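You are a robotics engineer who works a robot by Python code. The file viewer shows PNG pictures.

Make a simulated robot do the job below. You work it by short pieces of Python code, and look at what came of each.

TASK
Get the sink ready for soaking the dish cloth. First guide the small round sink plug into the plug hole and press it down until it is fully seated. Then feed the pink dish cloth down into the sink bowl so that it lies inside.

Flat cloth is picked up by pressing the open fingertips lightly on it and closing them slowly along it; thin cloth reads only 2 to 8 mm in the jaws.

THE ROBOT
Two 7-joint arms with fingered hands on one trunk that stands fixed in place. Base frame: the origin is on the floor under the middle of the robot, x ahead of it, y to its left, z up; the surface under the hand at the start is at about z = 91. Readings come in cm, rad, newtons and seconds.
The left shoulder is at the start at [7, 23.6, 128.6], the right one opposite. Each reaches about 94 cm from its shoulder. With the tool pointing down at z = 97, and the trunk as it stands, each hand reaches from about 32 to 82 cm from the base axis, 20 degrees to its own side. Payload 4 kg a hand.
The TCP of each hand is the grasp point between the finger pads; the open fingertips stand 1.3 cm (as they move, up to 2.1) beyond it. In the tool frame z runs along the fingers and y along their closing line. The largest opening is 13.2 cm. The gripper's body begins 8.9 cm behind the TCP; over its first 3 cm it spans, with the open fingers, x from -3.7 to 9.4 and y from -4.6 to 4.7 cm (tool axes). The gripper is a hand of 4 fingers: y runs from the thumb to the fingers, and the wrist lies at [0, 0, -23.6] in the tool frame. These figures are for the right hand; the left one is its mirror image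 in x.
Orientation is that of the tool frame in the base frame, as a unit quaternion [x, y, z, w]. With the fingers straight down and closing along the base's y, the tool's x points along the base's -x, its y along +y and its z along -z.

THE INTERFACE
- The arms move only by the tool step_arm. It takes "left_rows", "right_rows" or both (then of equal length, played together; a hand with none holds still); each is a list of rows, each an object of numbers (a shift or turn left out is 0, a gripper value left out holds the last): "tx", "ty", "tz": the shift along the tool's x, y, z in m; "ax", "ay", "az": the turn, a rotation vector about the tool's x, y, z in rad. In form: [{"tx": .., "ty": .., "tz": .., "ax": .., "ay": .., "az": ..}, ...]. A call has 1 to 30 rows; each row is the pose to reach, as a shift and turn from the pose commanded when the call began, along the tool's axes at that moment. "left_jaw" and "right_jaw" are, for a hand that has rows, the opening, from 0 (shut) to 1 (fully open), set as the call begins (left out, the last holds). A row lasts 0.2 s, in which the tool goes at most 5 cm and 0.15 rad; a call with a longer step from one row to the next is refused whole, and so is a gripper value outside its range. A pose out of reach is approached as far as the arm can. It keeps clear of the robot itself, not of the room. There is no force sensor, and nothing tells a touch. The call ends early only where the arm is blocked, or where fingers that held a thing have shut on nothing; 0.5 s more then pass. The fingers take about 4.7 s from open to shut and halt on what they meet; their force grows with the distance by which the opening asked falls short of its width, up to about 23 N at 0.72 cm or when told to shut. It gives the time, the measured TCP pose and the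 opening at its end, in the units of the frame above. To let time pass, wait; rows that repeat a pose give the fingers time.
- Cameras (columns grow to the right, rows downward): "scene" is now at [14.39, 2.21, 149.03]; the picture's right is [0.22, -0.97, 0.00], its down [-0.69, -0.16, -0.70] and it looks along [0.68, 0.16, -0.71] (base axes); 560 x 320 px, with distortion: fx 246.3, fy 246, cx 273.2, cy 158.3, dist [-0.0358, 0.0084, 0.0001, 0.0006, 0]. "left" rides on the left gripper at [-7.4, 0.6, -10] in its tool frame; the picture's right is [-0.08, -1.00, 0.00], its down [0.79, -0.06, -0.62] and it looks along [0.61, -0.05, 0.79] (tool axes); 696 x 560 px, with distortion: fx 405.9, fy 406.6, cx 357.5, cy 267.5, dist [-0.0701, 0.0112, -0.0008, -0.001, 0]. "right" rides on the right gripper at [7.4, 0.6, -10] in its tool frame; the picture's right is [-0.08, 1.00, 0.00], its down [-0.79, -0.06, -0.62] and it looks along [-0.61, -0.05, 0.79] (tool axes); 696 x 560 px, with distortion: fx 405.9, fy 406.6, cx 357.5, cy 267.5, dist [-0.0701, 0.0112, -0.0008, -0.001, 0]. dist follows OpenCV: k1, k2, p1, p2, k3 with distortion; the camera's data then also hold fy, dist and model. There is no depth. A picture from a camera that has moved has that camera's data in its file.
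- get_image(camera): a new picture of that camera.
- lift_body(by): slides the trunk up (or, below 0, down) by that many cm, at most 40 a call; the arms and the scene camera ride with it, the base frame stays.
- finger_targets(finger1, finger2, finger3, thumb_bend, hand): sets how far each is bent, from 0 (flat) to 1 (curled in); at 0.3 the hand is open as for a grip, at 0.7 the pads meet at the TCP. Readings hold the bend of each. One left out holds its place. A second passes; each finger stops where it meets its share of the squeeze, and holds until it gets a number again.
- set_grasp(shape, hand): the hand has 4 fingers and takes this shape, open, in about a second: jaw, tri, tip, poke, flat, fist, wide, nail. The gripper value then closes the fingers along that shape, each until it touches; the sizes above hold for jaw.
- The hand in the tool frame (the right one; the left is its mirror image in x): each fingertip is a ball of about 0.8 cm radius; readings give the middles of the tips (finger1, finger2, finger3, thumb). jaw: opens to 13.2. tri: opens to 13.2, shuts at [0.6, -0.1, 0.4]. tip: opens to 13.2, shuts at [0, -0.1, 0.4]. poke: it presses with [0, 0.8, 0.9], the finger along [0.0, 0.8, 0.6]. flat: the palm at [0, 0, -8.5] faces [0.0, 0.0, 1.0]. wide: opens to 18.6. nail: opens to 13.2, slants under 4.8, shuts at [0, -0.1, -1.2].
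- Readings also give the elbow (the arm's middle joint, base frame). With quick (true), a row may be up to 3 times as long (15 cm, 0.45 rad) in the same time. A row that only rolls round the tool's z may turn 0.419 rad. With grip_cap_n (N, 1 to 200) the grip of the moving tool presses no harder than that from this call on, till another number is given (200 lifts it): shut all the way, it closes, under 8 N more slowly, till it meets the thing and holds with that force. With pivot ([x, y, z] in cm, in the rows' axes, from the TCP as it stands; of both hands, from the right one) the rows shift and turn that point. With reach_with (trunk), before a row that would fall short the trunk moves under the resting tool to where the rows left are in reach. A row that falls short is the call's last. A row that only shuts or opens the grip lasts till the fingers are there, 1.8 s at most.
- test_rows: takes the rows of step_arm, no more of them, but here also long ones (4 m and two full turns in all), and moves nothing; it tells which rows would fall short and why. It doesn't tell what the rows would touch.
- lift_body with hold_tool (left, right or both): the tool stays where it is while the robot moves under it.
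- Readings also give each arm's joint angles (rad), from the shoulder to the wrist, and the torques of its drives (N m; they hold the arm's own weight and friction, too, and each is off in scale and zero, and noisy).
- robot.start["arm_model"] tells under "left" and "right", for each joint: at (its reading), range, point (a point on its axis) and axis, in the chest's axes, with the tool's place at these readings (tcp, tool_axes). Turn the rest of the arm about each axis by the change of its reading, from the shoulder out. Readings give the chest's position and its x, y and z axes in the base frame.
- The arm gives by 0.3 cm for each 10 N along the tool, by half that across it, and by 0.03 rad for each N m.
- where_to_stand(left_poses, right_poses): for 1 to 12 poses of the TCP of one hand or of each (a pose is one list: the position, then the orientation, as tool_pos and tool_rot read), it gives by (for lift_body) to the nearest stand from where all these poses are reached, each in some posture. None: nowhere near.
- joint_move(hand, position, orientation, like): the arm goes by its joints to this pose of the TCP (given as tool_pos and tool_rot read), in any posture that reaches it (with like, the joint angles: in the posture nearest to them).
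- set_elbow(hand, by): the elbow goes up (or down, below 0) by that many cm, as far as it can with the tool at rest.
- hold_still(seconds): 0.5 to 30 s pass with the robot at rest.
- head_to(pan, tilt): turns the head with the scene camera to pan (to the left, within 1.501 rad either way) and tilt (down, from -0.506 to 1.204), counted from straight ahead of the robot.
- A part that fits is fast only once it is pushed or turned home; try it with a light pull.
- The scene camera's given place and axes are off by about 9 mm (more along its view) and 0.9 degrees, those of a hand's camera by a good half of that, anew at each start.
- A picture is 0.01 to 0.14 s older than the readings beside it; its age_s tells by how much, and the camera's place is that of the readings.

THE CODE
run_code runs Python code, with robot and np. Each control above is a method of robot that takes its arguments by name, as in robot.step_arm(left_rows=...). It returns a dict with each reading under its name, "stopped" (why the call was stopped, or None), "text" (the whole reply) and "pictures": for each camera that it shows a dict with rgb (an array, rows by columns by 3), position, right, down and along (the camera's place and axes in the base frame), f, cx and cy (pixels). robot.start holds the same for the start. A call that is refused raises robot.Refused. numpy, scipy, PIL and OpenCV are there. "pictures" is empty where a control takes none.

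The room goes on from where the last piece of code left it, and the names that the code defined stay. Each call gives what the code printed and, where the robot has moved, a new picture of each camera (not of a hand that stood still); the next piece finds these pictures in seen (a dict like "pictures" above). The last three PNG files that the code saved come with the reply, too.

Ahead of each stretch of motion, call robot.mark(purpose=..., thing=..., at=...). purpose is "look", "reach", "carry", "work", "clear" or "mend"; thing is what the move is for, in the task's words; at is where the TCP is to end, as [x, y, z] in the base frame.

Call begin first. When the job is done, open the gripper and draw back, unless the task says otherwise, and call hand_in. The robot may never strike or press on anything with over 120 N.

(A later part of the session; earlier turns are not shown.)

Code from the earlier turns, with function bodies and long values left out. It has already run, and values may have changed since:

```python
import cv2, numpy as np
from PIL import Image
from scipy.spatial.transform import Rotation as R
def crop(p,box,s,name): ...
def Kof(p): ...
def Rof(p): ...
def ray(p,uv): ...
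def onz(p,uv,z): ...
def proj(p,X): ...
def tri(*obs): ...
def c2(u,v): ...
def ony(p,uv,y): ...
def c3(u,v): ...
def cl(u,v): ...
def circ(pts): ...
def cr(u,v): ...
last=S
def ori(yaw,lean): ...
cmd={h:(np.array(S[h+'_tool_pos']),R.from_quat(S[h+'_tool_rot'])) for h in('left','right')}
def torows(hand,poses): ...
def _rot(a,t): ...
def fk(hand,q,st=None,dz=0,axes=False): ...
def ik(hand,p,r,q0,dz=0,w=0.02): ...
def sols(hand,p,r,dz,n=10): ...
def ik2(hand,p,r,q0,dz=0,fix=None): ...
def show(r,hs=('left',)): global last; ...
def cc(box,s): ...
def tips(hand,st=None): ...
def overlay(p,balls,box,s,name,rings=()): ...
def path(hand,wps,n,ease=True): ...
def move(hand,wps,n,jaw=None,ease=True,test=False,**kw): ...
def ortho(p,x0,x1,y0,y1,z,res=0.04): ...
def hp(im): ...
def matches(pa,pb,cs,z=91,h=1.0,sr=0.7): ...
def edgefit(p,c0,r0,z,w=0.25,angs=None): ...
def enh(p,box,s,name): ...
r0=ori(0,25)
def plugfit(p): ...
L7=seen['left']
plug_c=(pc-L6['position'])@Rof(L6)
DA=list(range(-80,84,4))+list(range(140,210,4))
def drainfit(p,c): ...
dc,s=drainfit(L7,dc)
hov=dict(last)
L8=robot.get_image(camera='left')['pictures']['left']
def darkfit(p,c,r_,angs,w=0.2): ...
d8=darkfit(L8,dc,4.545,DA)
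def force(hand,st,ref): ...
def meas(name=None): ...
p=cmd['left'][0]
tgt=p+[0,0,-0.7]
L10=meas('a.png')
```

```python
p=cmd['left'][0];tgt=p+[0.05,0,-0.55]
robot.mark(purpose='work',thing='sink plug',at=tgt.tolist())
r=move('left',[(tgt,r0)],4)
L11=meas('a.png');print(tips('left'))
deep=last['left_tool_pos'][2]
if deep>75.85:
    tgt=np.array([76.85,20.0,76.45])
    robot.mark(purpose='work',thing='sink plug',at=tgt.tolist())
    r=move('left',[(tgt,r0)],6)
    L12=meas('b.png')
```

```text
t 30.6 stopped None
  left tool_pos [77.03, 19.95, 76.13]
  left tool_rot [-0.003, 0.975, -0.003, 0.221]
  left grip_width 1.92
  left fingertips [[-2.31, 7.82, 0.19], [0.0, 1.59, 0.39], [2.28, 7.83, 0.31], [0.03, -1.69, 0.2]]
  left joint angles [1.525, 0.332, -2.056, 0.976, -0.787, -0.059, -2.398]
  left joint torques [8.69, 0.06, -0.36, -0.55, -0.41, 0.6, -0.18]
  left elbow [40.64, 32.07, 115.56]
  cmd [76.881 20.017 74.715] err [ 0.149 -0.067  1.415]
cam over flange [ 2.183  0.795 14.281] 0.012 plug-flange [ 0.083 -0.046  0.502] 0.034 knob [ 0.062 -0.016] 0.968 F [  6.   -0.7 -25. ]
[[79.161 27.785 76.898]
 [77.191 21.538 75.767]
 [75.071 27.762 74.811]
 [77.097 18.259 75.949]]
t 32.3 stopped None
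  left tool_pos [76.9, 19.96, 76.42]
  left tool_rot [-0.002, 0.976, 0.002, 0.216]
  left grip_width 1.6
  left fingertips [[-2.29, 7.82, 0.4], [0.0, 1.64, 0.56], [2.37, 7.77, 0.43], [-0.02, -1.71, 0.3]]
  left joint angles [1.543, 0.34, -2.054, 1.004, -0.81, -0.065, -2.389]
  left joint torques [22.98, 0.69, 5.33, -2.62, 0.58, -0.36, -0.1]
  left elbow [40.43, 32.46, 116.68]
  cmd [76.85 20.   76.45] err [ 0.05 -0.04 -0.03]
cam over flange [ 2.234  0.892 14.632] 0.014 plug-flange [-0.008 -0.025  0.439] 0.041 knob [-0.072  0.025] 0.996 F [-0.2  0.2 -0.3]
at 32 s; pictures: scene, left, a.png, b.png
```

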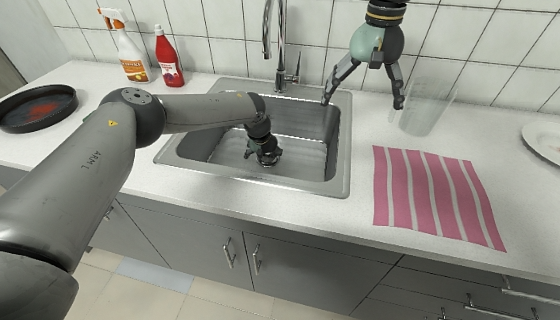

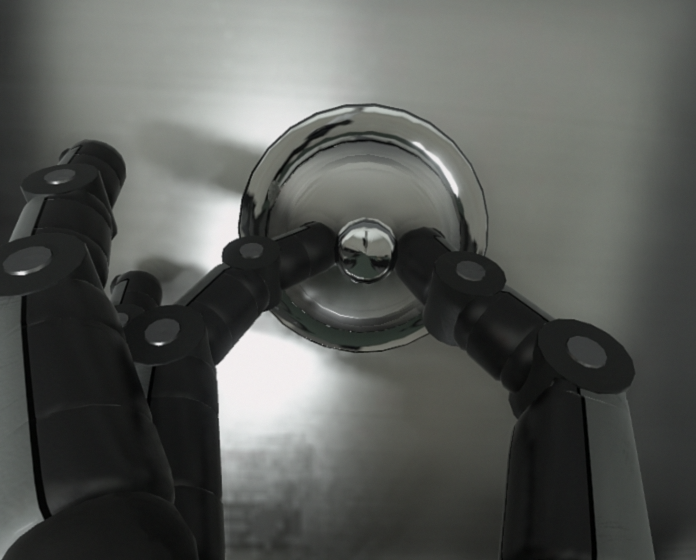

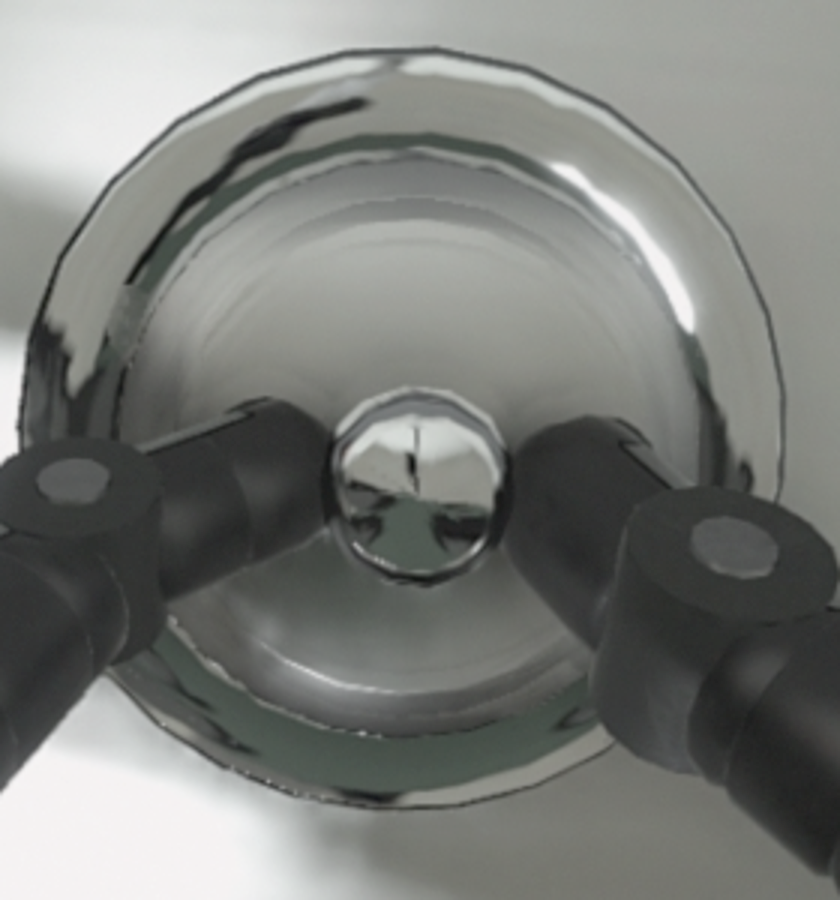

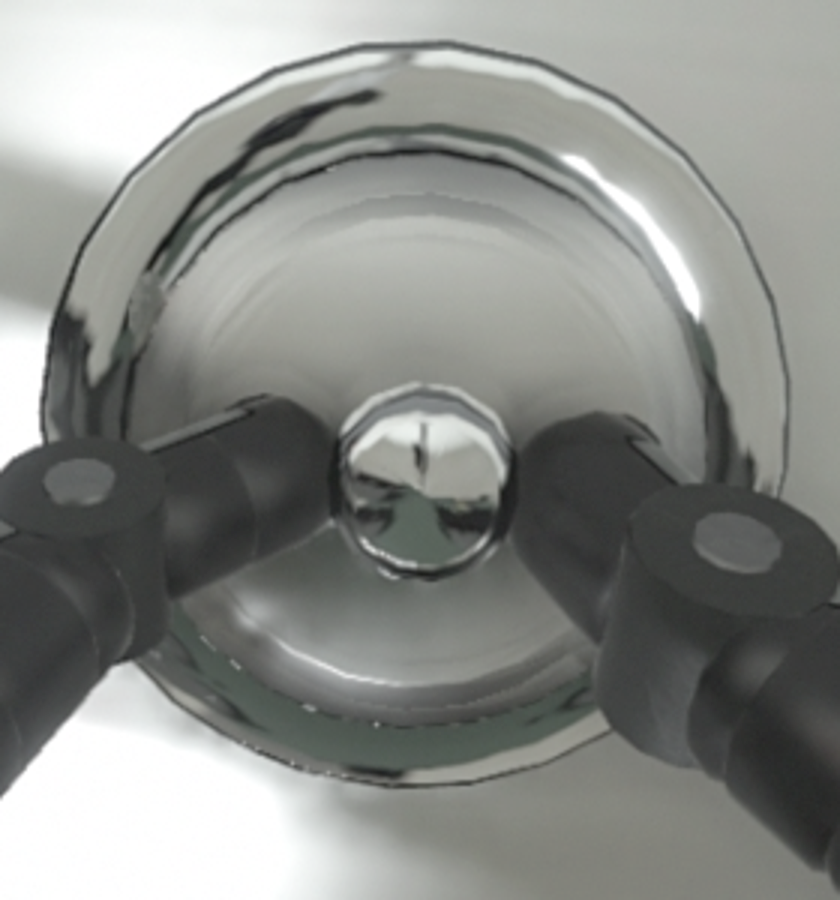

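```python
robot.mark(purpose='work',thing='sink plug',at=[76.85,20.0,79.5])
r=move('left',[([76.85,20.0,79.5],r0)],5)
robot.mark(purpose='work',thing='sink plug',at=[76.85,20.0,76.1])
r=move('left',[([76.85,20.02,76.5],r0)],6)
L13=meas();free=dict(last)
r=move('left',[([76.83,20.02,76.1],r0)],2)
L14=meas('a.png')
r=move('left',[([76.95,20.02,74.2],r0)],8)
L15=meas('b.png');Image.fromarray(L15['rgb']).save('c.png')
```

```text
t 33.7 stopped None
  left tool_pos [76.93, 20.0, 79.61]
  left tool_rot [-0.002, 0.976, 0.002, 0.216]
  left grip_width 1.59
  left fingertips [[-2.26, 7.95, 0.24], [0.0, 1.64, 0.56], [2.32, 7.9, 0.29], [-0.02, -1.71, 0.3]]
  left joint angles [1.6, 0.365, -2.039, 1.058, -0.859, -0.061, -2.374]
  left joint torques [23.71, -0.02, 6.07, -3.12, 0.57, -0.33, -0.23]
  left elbow [40.69, 33.32, 118.24]
  cmd [76.85 20.   79.5 ] err [0.08 0.   0.11]
t 35.4 stopped None
  left tool_pos [76.93, 19.94, 76.55]
  left tool_rot [-0.001, 0.976, 0.001, 0.216]
  left grip_width 1.59
  left fingertips [[-2.26, 7.95, 0.24], [0.0, 1.64, 0.56], [2.32, 7.9, 0.29], [-0.02, -1.71, 0.3]]
  left joint angles [1.543, 0.34, -2.054, 1.002, -0.81, -0.065, -2.389]
  left joint torques [22.68, 1.13, 5.8, -1.96, 0.67, -0.42, -0.1]
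  left elbow [40.72, 32.47, 116.6]
  cmd [76.85 20.02 76.5 ] err [ 0.08 -0.08  0.05]
cam over flange [ 2.281  0.841 14.626] 0.013 plug-flange [ 0.093 -0.014  0.532] 0.061 knob [0.013 0.014] 0.996 F [-0.2 -0.2 -0.4]
t 36.3 stopped None
  left tool_pos [76.92, 19.75, 76.24]
  left tool_rot [-0.001, 0.976, 0.0, 0.217]
  left grip_width 1.59
  left fingertips [[-2.26, 7.95, 0.24], [0.0, 1.64, 0.56], [2.32, 7.9, 0.29], [-0.02, -1.71, 0.3]]
  left joint angles [1.538, 0.337, -2.056, 0.997, -0.805, -0.066, -2.389]
  left joint torques [20.91, 0.76, 4.57, -1.92, 0.13, -0.05, -0.14]
  left elbow [40.56, 32.52, 116.12]
  cmd [76.83 20.02 76.1 ] err [ 0.09 -0.27  0.14]
cam over flange [ 2.201  0.776 14.378] 0.012 plug-flange [ 0.071 -0.092  0.334] 0.038 knob [-0.009 -0.069] 0.992 F [-1.3  0.2 -2.6]
t 38.1 stopped None
  left tool_pos [76.99, 19.78, 76.08]
  left tool_rot [-0.003, 0.975, -0.002, 0.221]
  left grip_width 1.89
  left fingertips [[-2.24, 7.78, 0.34], [0.0, 1.64, 0.56], [2.29, 7.73, 0.34], [0.09, -1.62, 0.2]]
  left joint angles [1.522, 0.326, -2.056, 0.965, -0.785, -0.056, -2.4]
  left joint torques [4.29, 0.28, -2.8, -0.58, -0.45, 0.79, -0.28]
  left elbow [40.84, 32.28, 115.54]
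  cmd [76.95 20.02 74.2 ] err [ 0.04 -0.24  1.88]
cam over flange [ 2.143  0.767 14.29 ] 0.013 plug-flange [ 0.061 -0.064  0.484] 0.031 knob [ 0.047 -0.059] 0.955 F [ 10.3  -0.7 -34.5]
at 38 s; pictures: scene, right, left, a.png, b.png, c.png
```

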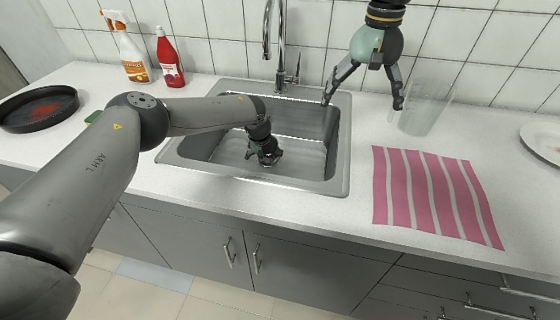

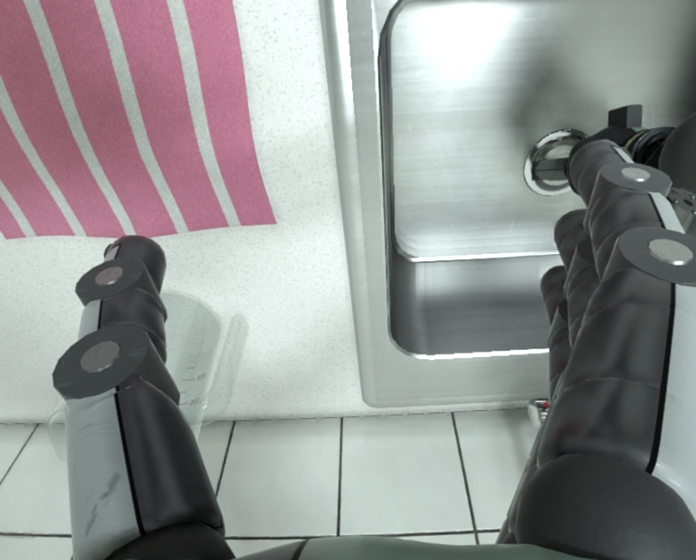

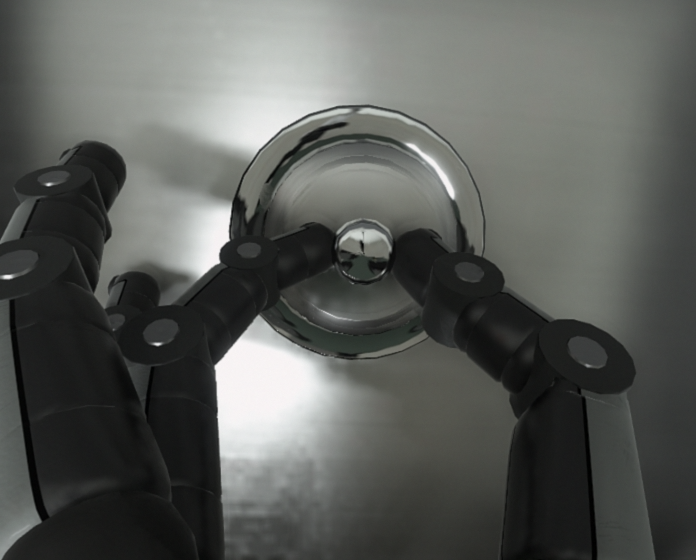

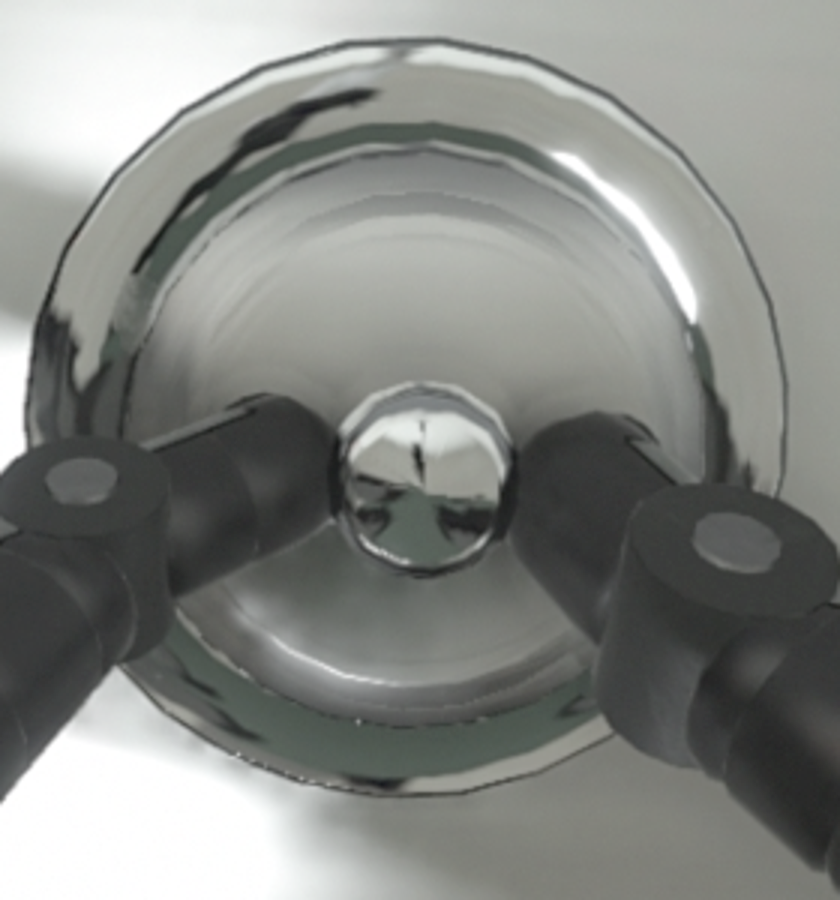

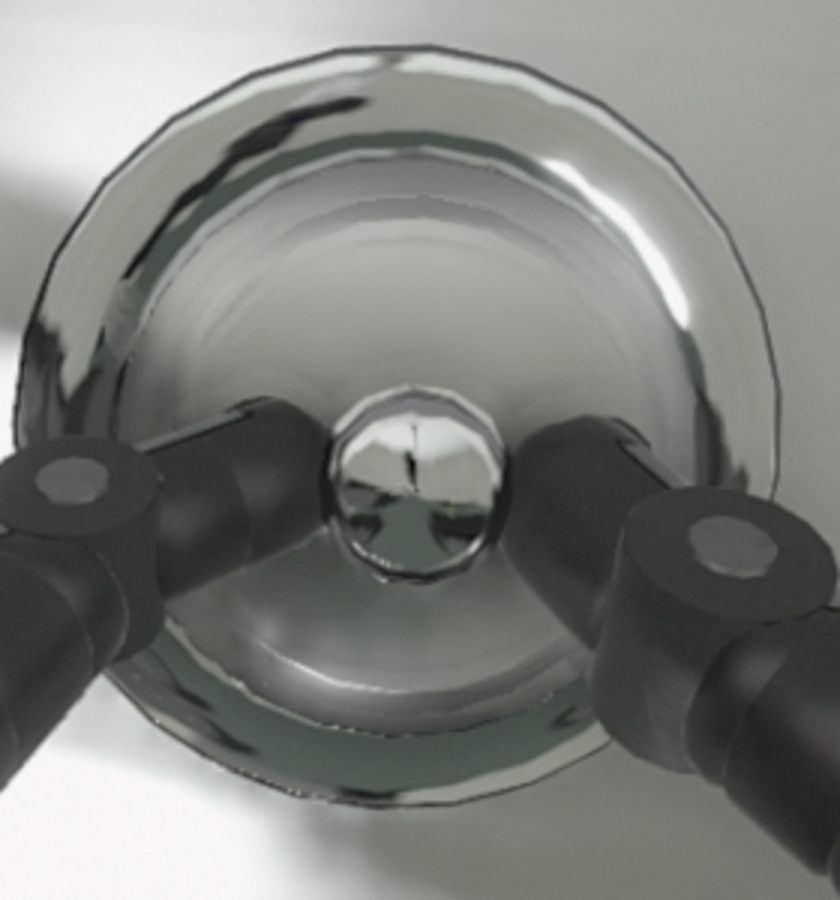

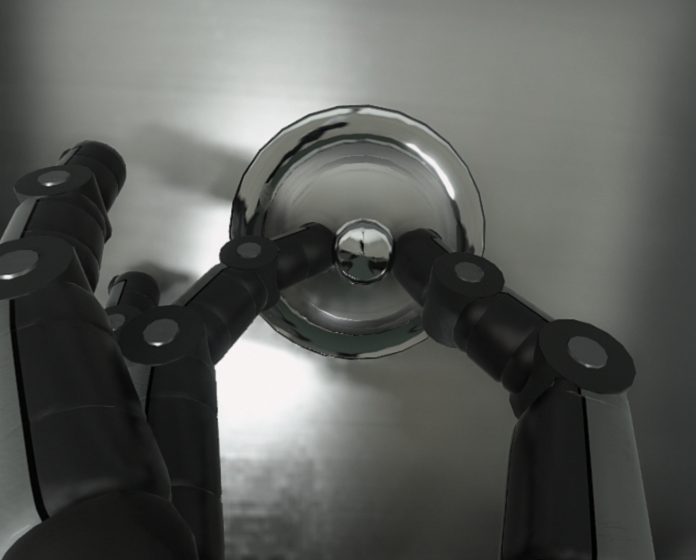

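```python
robot.mark(purpose='work',thing='sink plug',at=[76.85,20.0,76.3])
r=move('left',[([76.85,20.0,76.3],r0)],7)
L16=meas()
def strip(ps,name):
    o=[]
    for p in ps:
        d,s=darkfit(p,np.array([77.05,19.55,74.0]),4.545,DA,0.35);d,s=darkfit(p,d,4.545,DA)
        o.append(ortho(p,d[0]-4.8,d[0]+4.8,d[1]-1.5,d[1]+1.5,d[2]+0.25,0.01)[:958,:298])
    Image.fromarray(np.hstack(o)).save(name)
strip([L13,L14,L15,L16],'a.png')
```

```text
t 40.0 stopped None
  left tool_pos [76.83, 19.8, 76.24]
  left tool_rot [-0.001, 0.977, 0.001, 0.214]
  left grip_width 1.54
  left fingertips [[-2.31, 7.85, 0.35], [0.0, 1.64, 0.56], [2.29, 7.73, 0.41], [0.04, -1.79, 0.32]]
  left joint angles [1.539, 0.339, -2.056, 1.002, -0.808, -0.066, -2.388]
  left joint torques [22.89, 0.69, 5.94, -2.3, 0.56, -0.39, -0.2]
  left elbow [40.59, 32.5, 115.94]
  cmd [76.85 20.   76.3 ] err [-0.02 -0.2  -0.06]
cam over flange [ 2.161  0.767 14.403] 0.013 plug-flange [-0.018 -0.067  0.497] 0.064 knob [-0.063 -0.045] 0.971 F [-0.7  0.   0.4]
at 40 s; pictures: scene, right, left, a.png
```

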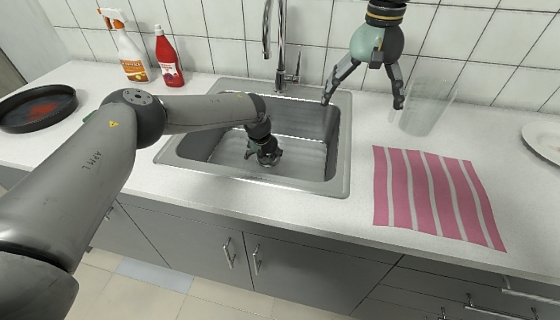

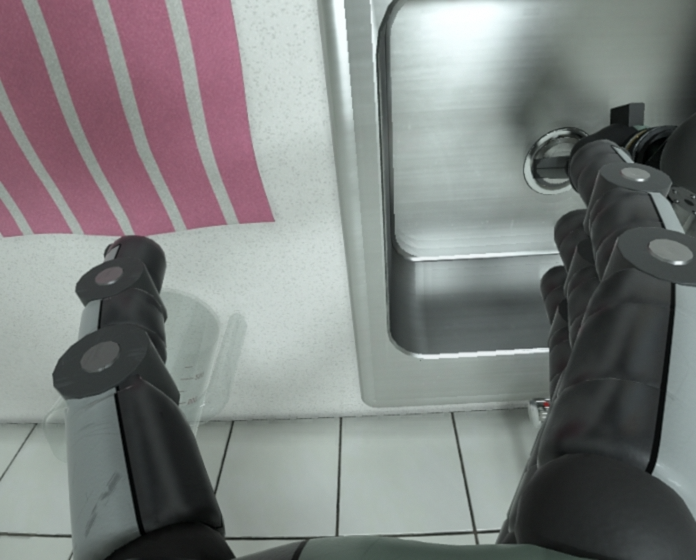

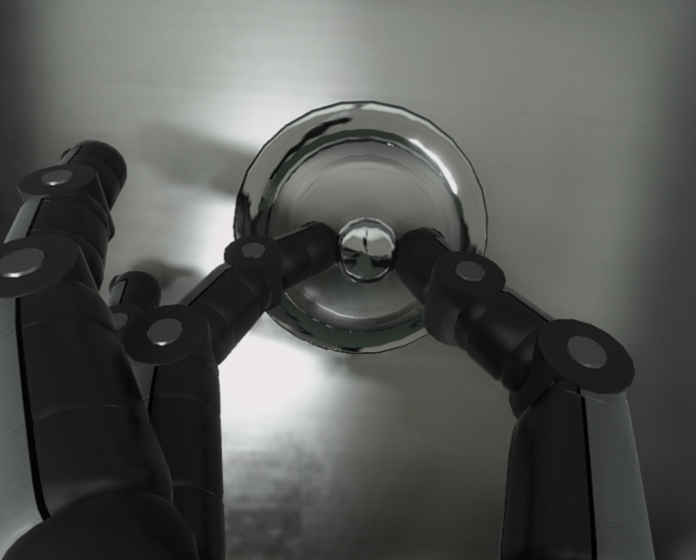

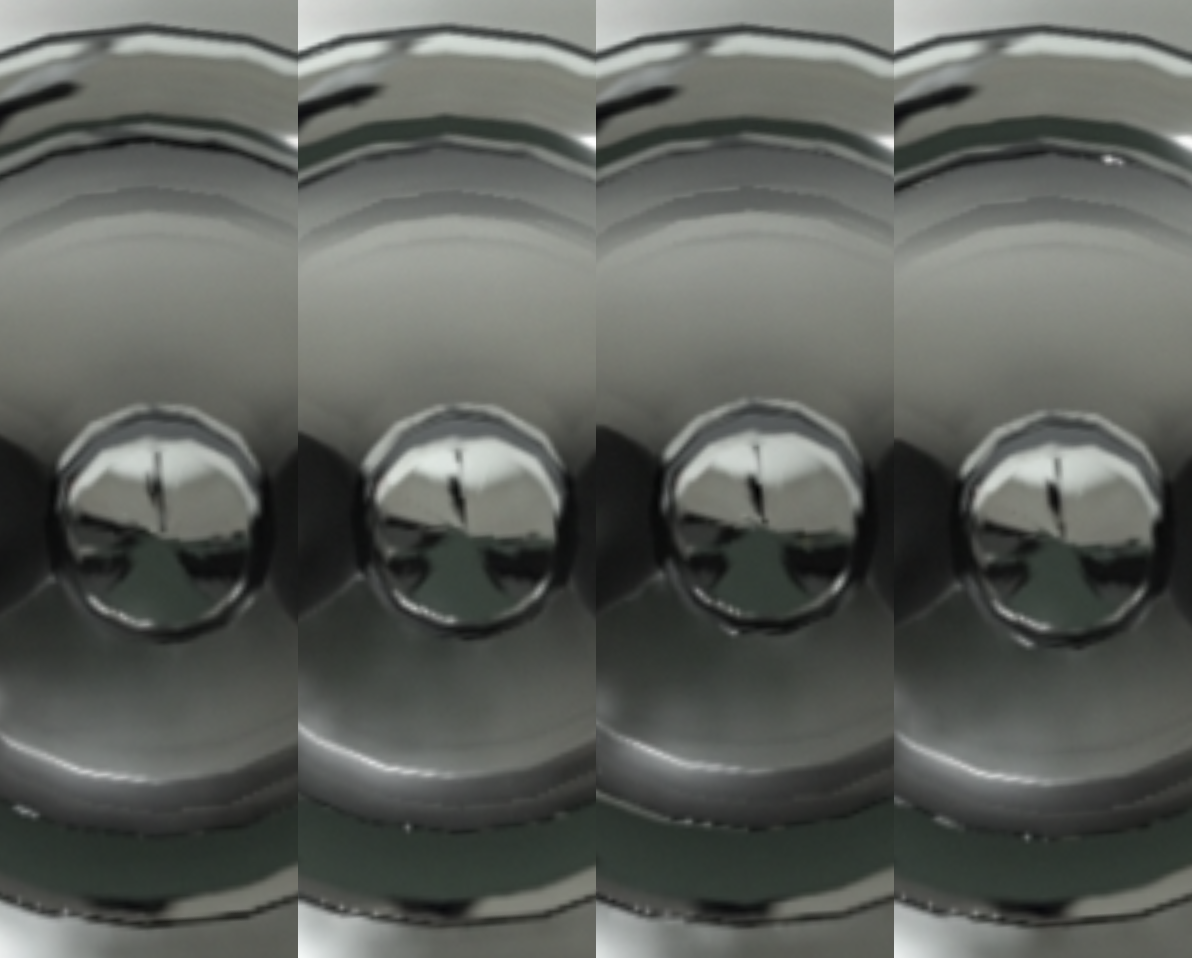

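```python
robot.mark(purpose='work',thing='sink plug',at=[76.87,20.0,76.42])
r=move('left',[([76.87,20.0,76.42],r0)],3)
L17=meas()
strip([L13,L15,L16,L17],'a.png')
```

```text
t 40.9 stopped None
  left tool_pos [77.04, 19.87, 76.56]
  left tool_rot [-0.001, 0.977, 0.001, 0.215]
  left grip_width 1.54
  left fingertips [[-2.28, 8.1, 0.25], [0.0, 1.64, 0.56], [2.32, 8.03, 0.27], [0.04, -1.79, 0.32]]
  left joint angles [1.543, 0.337, -2.054, 0.998, -0.81, -0.065, -2.389]
  left joint torques [23.86, 0.27, 5.1, -2.51, 0.53, -0.43, -0.14]
  left elbow [40.5, 32.55, 116.28]
  cmd [76.87 20.   76.42] err [ 0.17 -0.13  0.14]
cam over flange [ 2.239  0.794 14.521] 0.014 plug-flange [ 0.044 -0.037  0.59 ] 0.053 knob [ 0.007 -0.009] 0.974 F [-0.8  0.4  0.8]
at 41 s; pictures: scene, a.png
```

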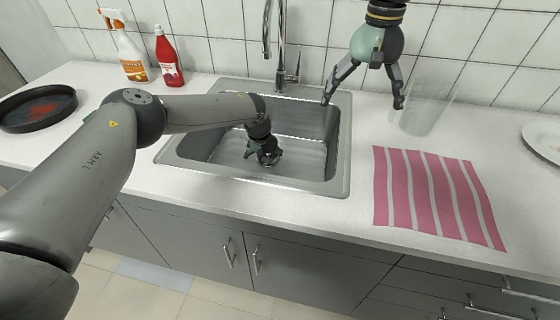

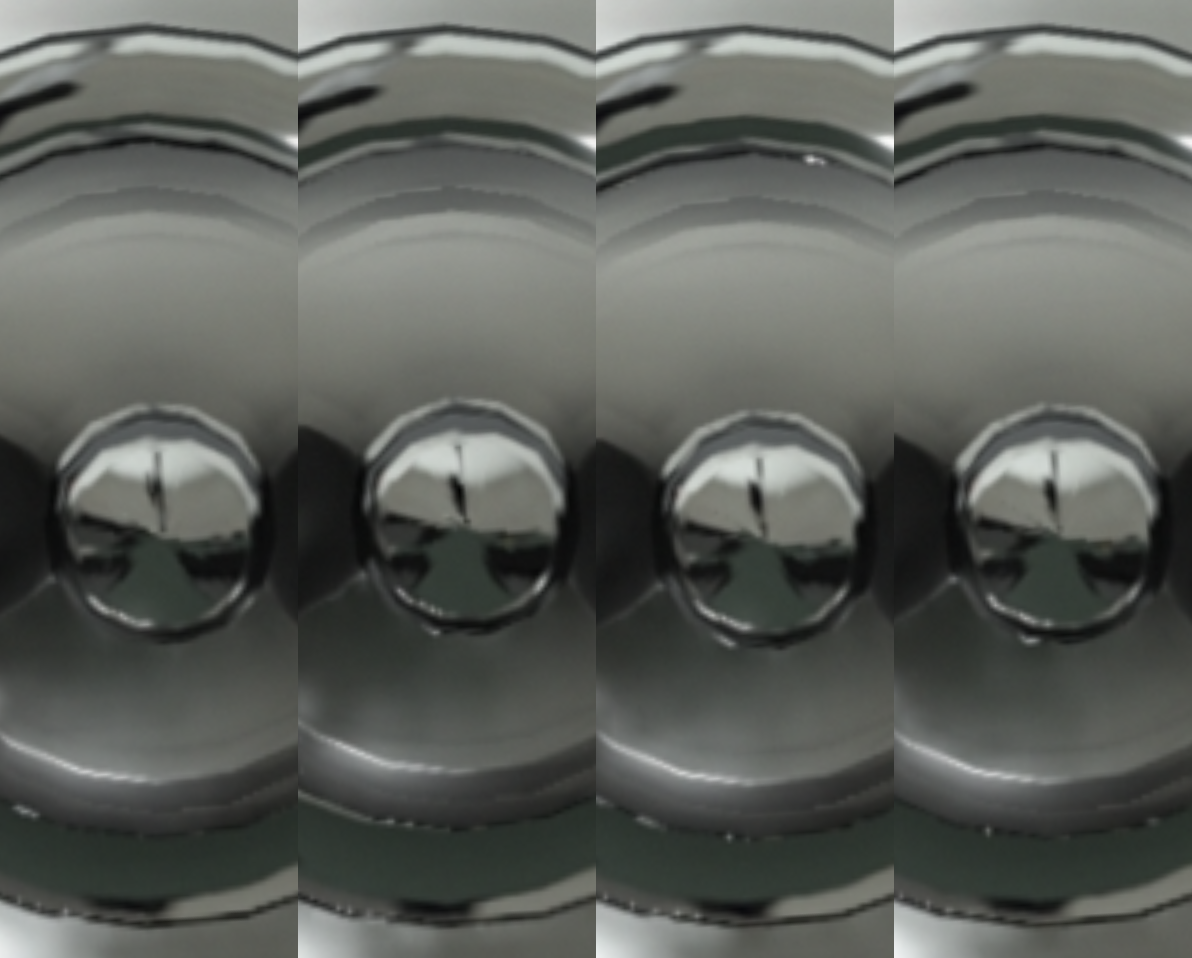

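```python
def rows(hand,poses,**kw):
    r=robot.step_arm(**{hand+'_rows':torows(hand,poses)},**kw);show(r,(hand,))
    if r['stopped']: print(r['text']);cmd[hand]=(np.array(r[hand+'_tool_pos']),R.from_quat(r[hand+'_tool_rot']))
    else: cmd[hand]=(np.array(poses[-1][0],float),poses[-1][1])
    return r
robot.mark(purpose='work',thing='sink plug',at=[76.8,20.05,75.5])
r=rows('left',[([76.85,20.05,z],r0) for z in(77.2,78.4,79.5,80,79.5,78.5,77.5,76.8,76.45)])
meas()
r=rows('left',[([x,20.05,z],r0) for x,z in((76.85,76.2),(76.83,76.0),(76.82,75.8),(76.8,75.65),(76.8,75.55),(76.8,75.5),(76.8,75.48),(76.8,75.46),(76.8,75.45))])
L18=meas()
robot.mark(purpose='work',thing='sink plug',at=[76.85,20.05,76.42])
r=move('left',[([76.85,20.05,76.42],r0)],6)
L19=meas()
strip([L13,L15,L18,L19],'a.png')
```

```text
t 43.2 stopped None
  left tool_pos [76.9, 19.83, 76.43]
  left tool_rot [0.0, 0.977, 0.001, 0.214]
  left grip_width 1.54
  left fingertips [[-2.28, 8.1, 0.25], [0.0, 1.64, 0.56], [2.32, 8.03, 0.27], [0.04, -1.79, 0.32]]
  left joint angles [1.543, 0.34, -2.054, 1.005, -0.81, -0.066, -2.388]
  left joint torques [23.58, 1.36, 5.81, -2.62, 0.53, -0.44, -0.09]
  left elbow [40.65, 32.47, 116.66]
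cam over flange [ 2.191  0.768 14.55 ] 0.013 plug-flange [-0.013 -0.156  0.421] 0.054 knob [-0.073 -0.114] 0.988 F [-0.9  0.5  1.3]
t 45.1 stopped None
  left tool_pos [76.9, 19.86, 76.19]
  left tool_rot [-0.002, 0.976, -0.001, 0.217]
  left grip_width 1.71
  left fingertips [[-2.27, 7.77, 0.35], [0.0, 1.64, 0.56], [2.31, 7.82, 0.35], [-0.06, -1.7, 0.31]]
  left joint angles [1.532, 0.337, -2.054, 0.99, -0.796, -0.065, -2.393]
  left joint torques [16.39, -0.13, 2.76, -0.47, -0.07, 0.28, -0.15]
  left elbow [40.74, 32.58, 116.35]
cam over flange [ 2.142  0.804 14.323] 0.011 plug-flange [ 0.011 -0.047  0.561] 0.041 knob [-0.014 -0.002] 0.966 F [  0.5  -0.8 -10.6]
t 46.9 stopped None
  left tool_pos [76.89, 19.99, 76.51]
  left tool_rot [-0.003, 0.977, 0.001, 0.215]
  left grip_width 1.69
  left fingertips [[-2.31, 7.91, 0.32], [0.0, 1.64, 0.56], [2.26, 7.91, 0.29], [-0.06, -1.7, 0.31]]
  left joint angles [1.543, 0.34, -2.054, 1.002, -0.81, -0.065, -2.391]
  left joint torques [23.41, 0.14, 5.78, -2.23, 0.66, -0.39, -0.2]
  left elbow [40.42, 32.77, 116.21]
  cmd [76.85 20.05 76.42] err [ 0.04 -0.06  0.09]
cam over flange [ 2.248  0.86  14.578] 0.014 plug-flange [0.11  0.018 0.64 ] 0.039 knob [0.009 0.041] 0.999 F [-0.6 -0.2  0.7]
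at 47 s; pictures: scene, a.png
```

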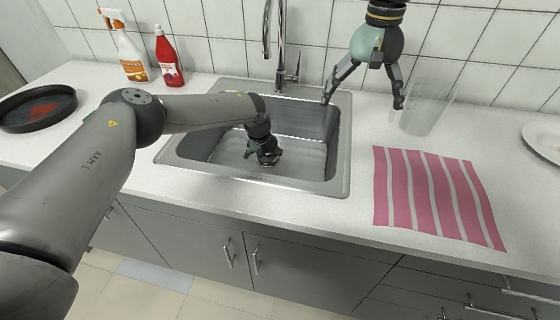

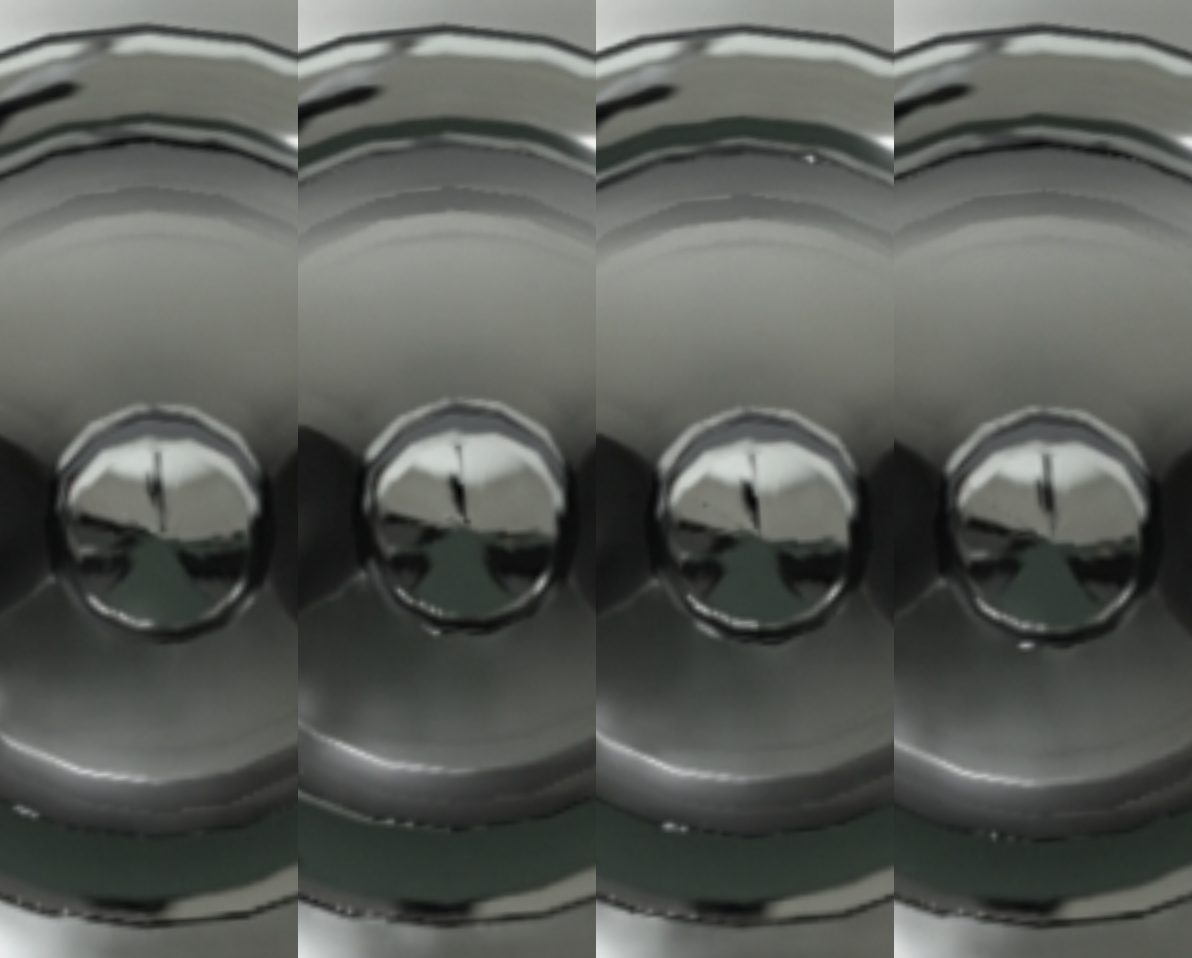

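```python
robot.mark(purpose='work',thing='sink plug',at=[76.8,20.04,74.9])
r=move('left',[([76.84,20.04,76.1],r0)],2)
r=move('left',[([76.84,20.04,76.05],r0)],3,jaw=0.22)
meas()
r=move('left',[([76.8,20.04,74.9],r0)],7)
L20=meas('a.png');print(tips('left'))
```

```text
t 47.8 stopped None
  left tool_pos [76.88, 19.95, 76.27]
  left tool_rot [-0.003, 0.977, 0.002, 0.215]
  left grip_width 1.72
  left fingertips [[-2.25, 8.03, 0.32], [0.0, 1.64, 0.56], [2.35, 7.97, 0.35], [-0.06, -1.7, 0.31]]
  left joint angles [1.538, 0.337, -2.056, 0.997, -0.805, -0.066, -2.391]
  left joint torques [22.04, -0.06, 5.34, -1.75, 0.59, -0.17, -0.13]
  left elbow [40.68, 32.48, 116.18]
  cmd [76.84 20.04 76.1 ] err [ 0.04 -0.09  0.17]
t 49.7 stopped None
  left tool_pos [77.08, 20.05, 76.11]
  left tool_rot [-0.002, 0.977, 0.001, 0.215]
  left grip_width 2.72
  left fingertips [[-2.27, 9.62, -0.72], [0.01, 1.76, 0.37], [2.3, 9.8, -0.82], [-0.04, -2.14, 0.28]]
  left joint angles [1.536, 0.339, -2.056, 0.995, -0.803, -0.063, -2.393]
  left joint torques [21.62, 0.8, 5.1, -1.66, 0.39, -0.14, -0.16]
  left elbow [40.38, 32.32, 116.24]
  cmd [76.84 20.04 76.05] err [0.24 0.01 0.06]
cam over flange [ 2.235  0.922 14.275] 0.012 plug-flange [ 0.096 -0.04   0.008] 0.073 knob [-0.02  -0.041] 1.016 F [-1.  -0.3 -1.7]
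t 51.6 stopped None
  left tool_pos [76.89, 20.32, 76.11]
  left tool_rot [-0.003, 0.975, -0.002, 0.22]
  left grip_width 3.07
  left fingertips [[-2.2, 10.18, -1.16], [-0.01, 2.21, 0.55], [2.24, 10.1, -1.27], [-0.06, -2.25, 0.33]]
  left joint angles [1.529, 0.34, -2.056, 0.984, -0.789, -0.061, -2.398]
  left joint torques [10.06, -1.19, 1.57, 0.64, -0.01, 1.2, -0.2]
  left elbow [40.79, 32.29, 115.88]
  cmd [76.8  20.04 74.9 ] err [0.09 0.28 1.21]
cam over flange [ 2.099  1.183 14.303] 0.011 plug-flange [0.022 0.128 0.424] 0.063 knob [-0.015  0.078] 0.976 F [  3.3  -3.3 -21. ]
[[78.328 30.518 78.049]
 [77.124 22.529 75.606]
 [74.271 30.408 76.242]
 [77.097 18.07  75.849]]
at 52 s; pictures: scene, left, a.png
```

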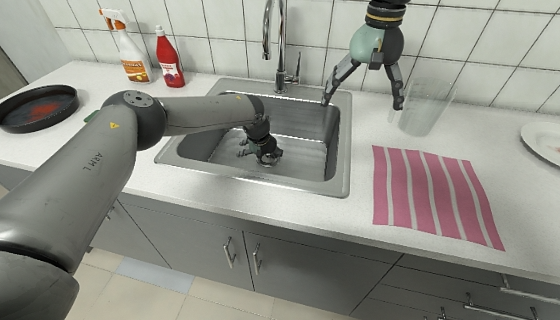

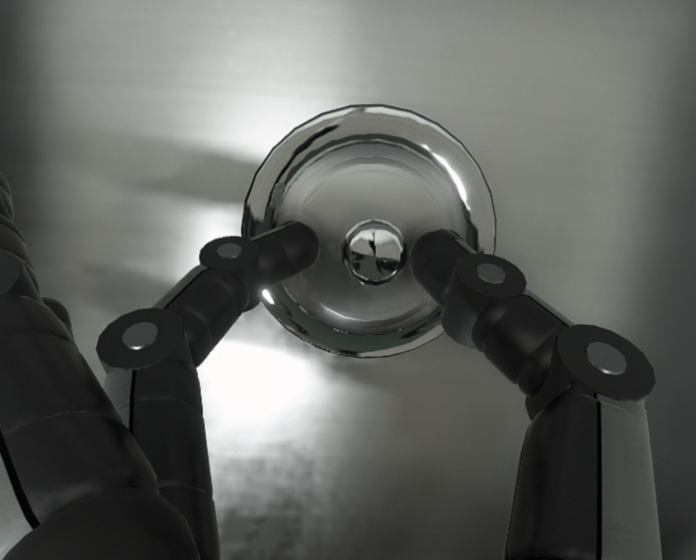

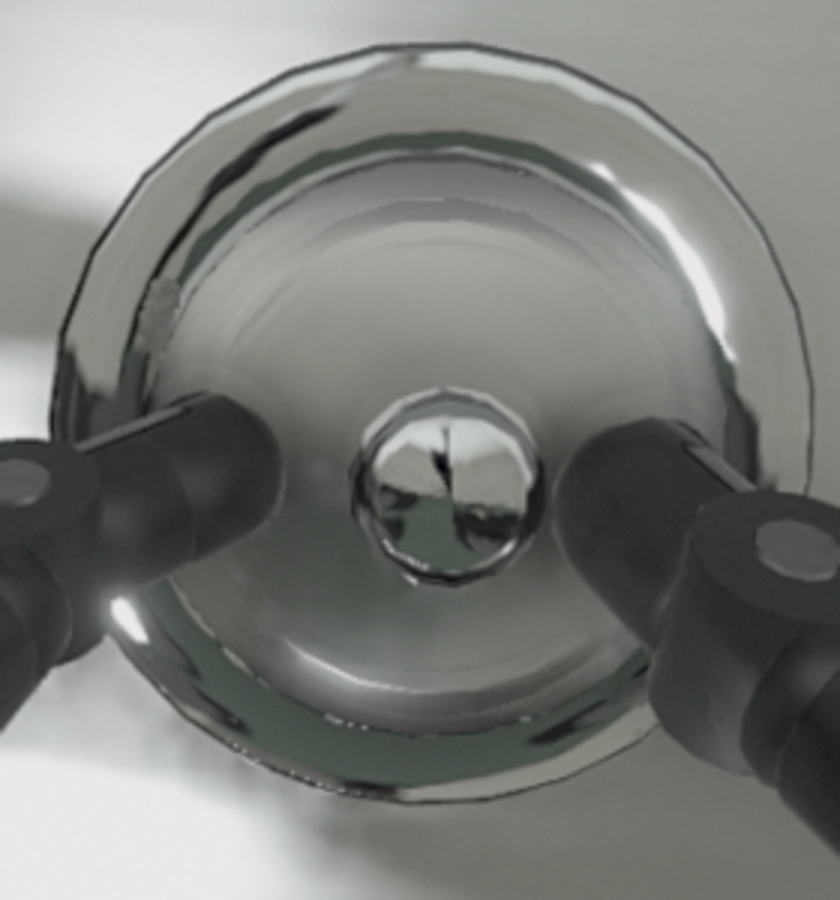

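```python
robot.mark(purpose='clear',thing='sink plug',at=[74,20.5,83])
r=move('left',[([76.85,20.05,76.6],r0),([76.7,20.05,79],r0),([74,20.5,83],r0)],9)
L21=robot.get_image(camera='left')['pictures']['left']
def seatcheck(p):
    A=list(range(0,360,4))
    d,s=darkfit(p,np.array([77.05,19.6,74.0]),4.545,A,0.4);d,s=darkfit(p,d,4.545,A,0.25)
    k=edgefit(p,d,1.0,d[2]+1.95,0.2);kc=circ([onz(p,q,d[2]+1.95) for q in k]);print('flange',d,s,'knob',kc[0]-d[:2],kc[1:]);return d
d=seatcheck(L21);u,v=proj(L21,d)[0].astype(int)
overlay(L21,[],(u-105,v-105,u+105,v+105),5,'a.png',rings=[(d,4.545),(d+[0,0,0.25],3.411)])
```

```text
t 53.8 stopped None
  left tool_pos [74.03, 20.54, 82.96]
  left tool_rot [-0.001, 0.976, 0.002, 0.217]
  left grip_width 2.86
  left fingertips [[-2.2, 10.18, -1.16], [-0.01, 2.22, 0.61], [2.24, 10.1, -1.27], [0.02, -2.36, 0.34]]
  left joint angles [1.679, 0.466, -2.012, 1.269, -0.925, -0.12, -2.307]
  left joint torques [21.6, 0.09, 6.99, -2.59, 0.44, -0.32, -0.19]
  left elbow [39.41, 36.62, 120.77]
  cmd [74.  20.5 83. ] err [ 0.03  0.04 -0.04]
flange [77.087 19.673 74.084] 0.014 knob [-0.017 -0.009] (np.float64(0.882), np.float64(0.045))
at 54 s; pictures: scene, left, a.png
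```

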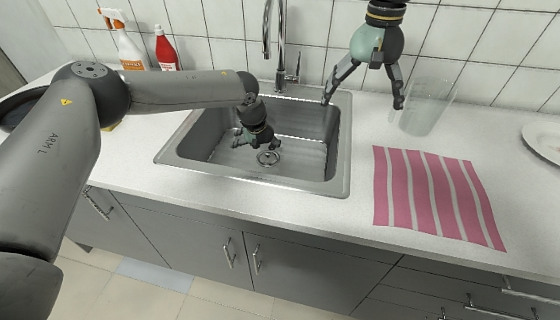

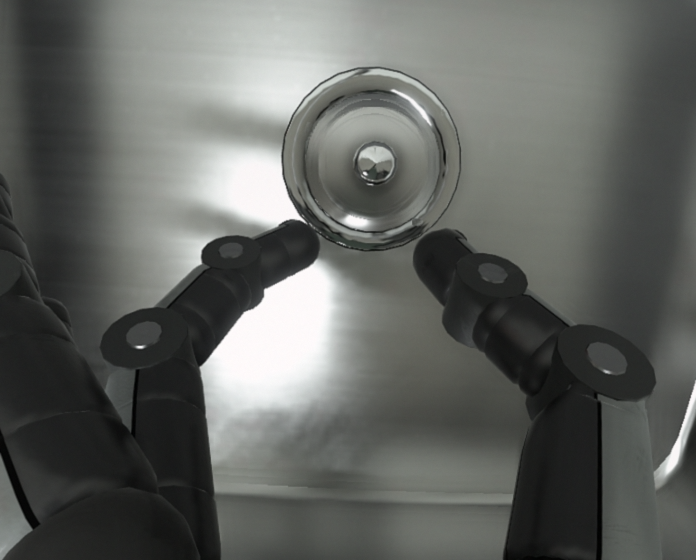

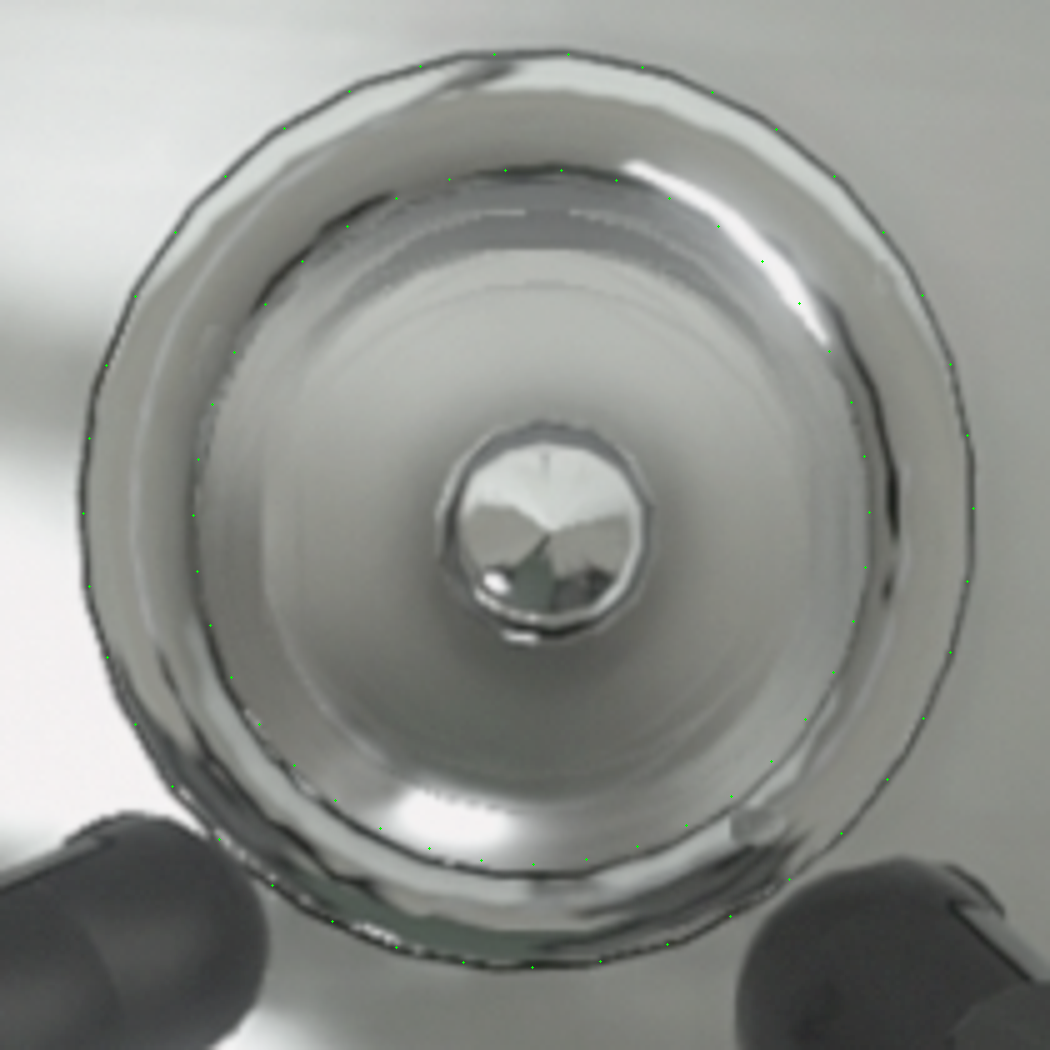

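```python
R21=robot.get_image(camera='right')['pictures']['right'];enh(R21,(515,115,605,205),10,'a.png')
rd=ori(0,0)
pl=path('left',[([66,24,98],r0),([57,44,104],ori(5,25))],18)
pr=path('right',[([59.5,-24,101],rd),([59,-26.2,96],rd)],18)
a=dict(left_rows=torows('left',pl),right_rows=torows('right',pr))
t=robot.test_rows(**a)['text'];print(t)
print(robot.test_rows(right_rows=torows('right',[([59,-26.2,96],rd),([59,-26.2,92],rd),([60,-25,112],ori(5,10)),([67,6,112],ori(15,15)),([72,8,95],ori(15,15)),([73,8,79],ori(15,15))]))['text'])
if 'fall short' not in t:
    robot.mark(purpose='reach',thing='pink dish cloth',at=[59,-26.2,92.1])
    r=robot.step_arm(**a,left_jaw=1.0,right_jaw=0.7);show(r,('left','right'))
    if not r['stopped']: cmd['left']=pl[-1];cmd['right']=pr[-1]
    print(tips('right'))
```

```text
every row is in reach
left fingertips at the last pose, as now bent (base frame): [[57.7, 54.3, 106.0], [57.1, 46.2, 103.4], [53.6, 53.9, 104.1], [57.4, 41.6, 103.7]]
right fingertips at the last pose, as now bent (base frame): [[56.5, -19.0, 95.5], [58.8, -19.0, 95.5], [61.1, -19.0, 95.5], [58.8, -33.9, 95.6]]
right hand would fall short: row 6 (row 6: joint 2, 3 at its end (1 is at the shoulder); short by 1.1 cm and 0.0 rad; another posture of the arm reaches the last pose; with reach_with the robot looks for a place from which the rows are in reach)
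right fingertips at the last pose, as now bent (base frame): [[68.9, 14.5, 78.0], [71.1, 15.0, 78.6], [73.2, 15.6, 79.2], [74.9, 0.6, 78.7]]
t 58.5 stopped None
  left tool_pos [57.05, 43.78, 104.07]
  left tool_rot [-0.042, 0.976, 0.01, 0.216]
  left grip_width 13.19
  left fingertips [[-2.2, 10.18, -1.16], [-0.05, 7.42, 0.47], [2.24, 10.1, -1.27], [0.0, -7.59, 0.35]]
  left joint angles [2.36, 1.208, -2.103, 1.845, -1.365, 0.031, -2.456]
  left joint torques [12.2, -8.3, 8.16, -2.03, 0.64, -0.31, -0.09]
  left elbow [18.49, 55.33, 127.81]
  right tool_pos [58.76, -26.17, 95.97]
  right tool_rot [-0.001, 1.0, -0.001, -0.001]
  right grip_width 9.16
  right fingertips [[2.29, 5.43, 0.46], [0.01, 5.33, 0.58], [-2.27, 5.44, 0.48], [-0.06, -5.48, 0.42]]
  right joint angles [2.182, 0.555, -2.313, 1.573, -1.18, 0.506, 0.923]
  right joint torques [18.77, -2.08, 7.47, -3.52, -0.01, 0.0, 0.04]
  right elbow [32.92, -40.06, 134.28]
[[ 56.458 -20.746  95.504]
 [ 58.738 -20.841  95.379]
 [ 61.018 -20.726  95.475]
 [ 58.83  -31.651  95.561]]
at 59 s; pictures: scene, right, left, a.png
```

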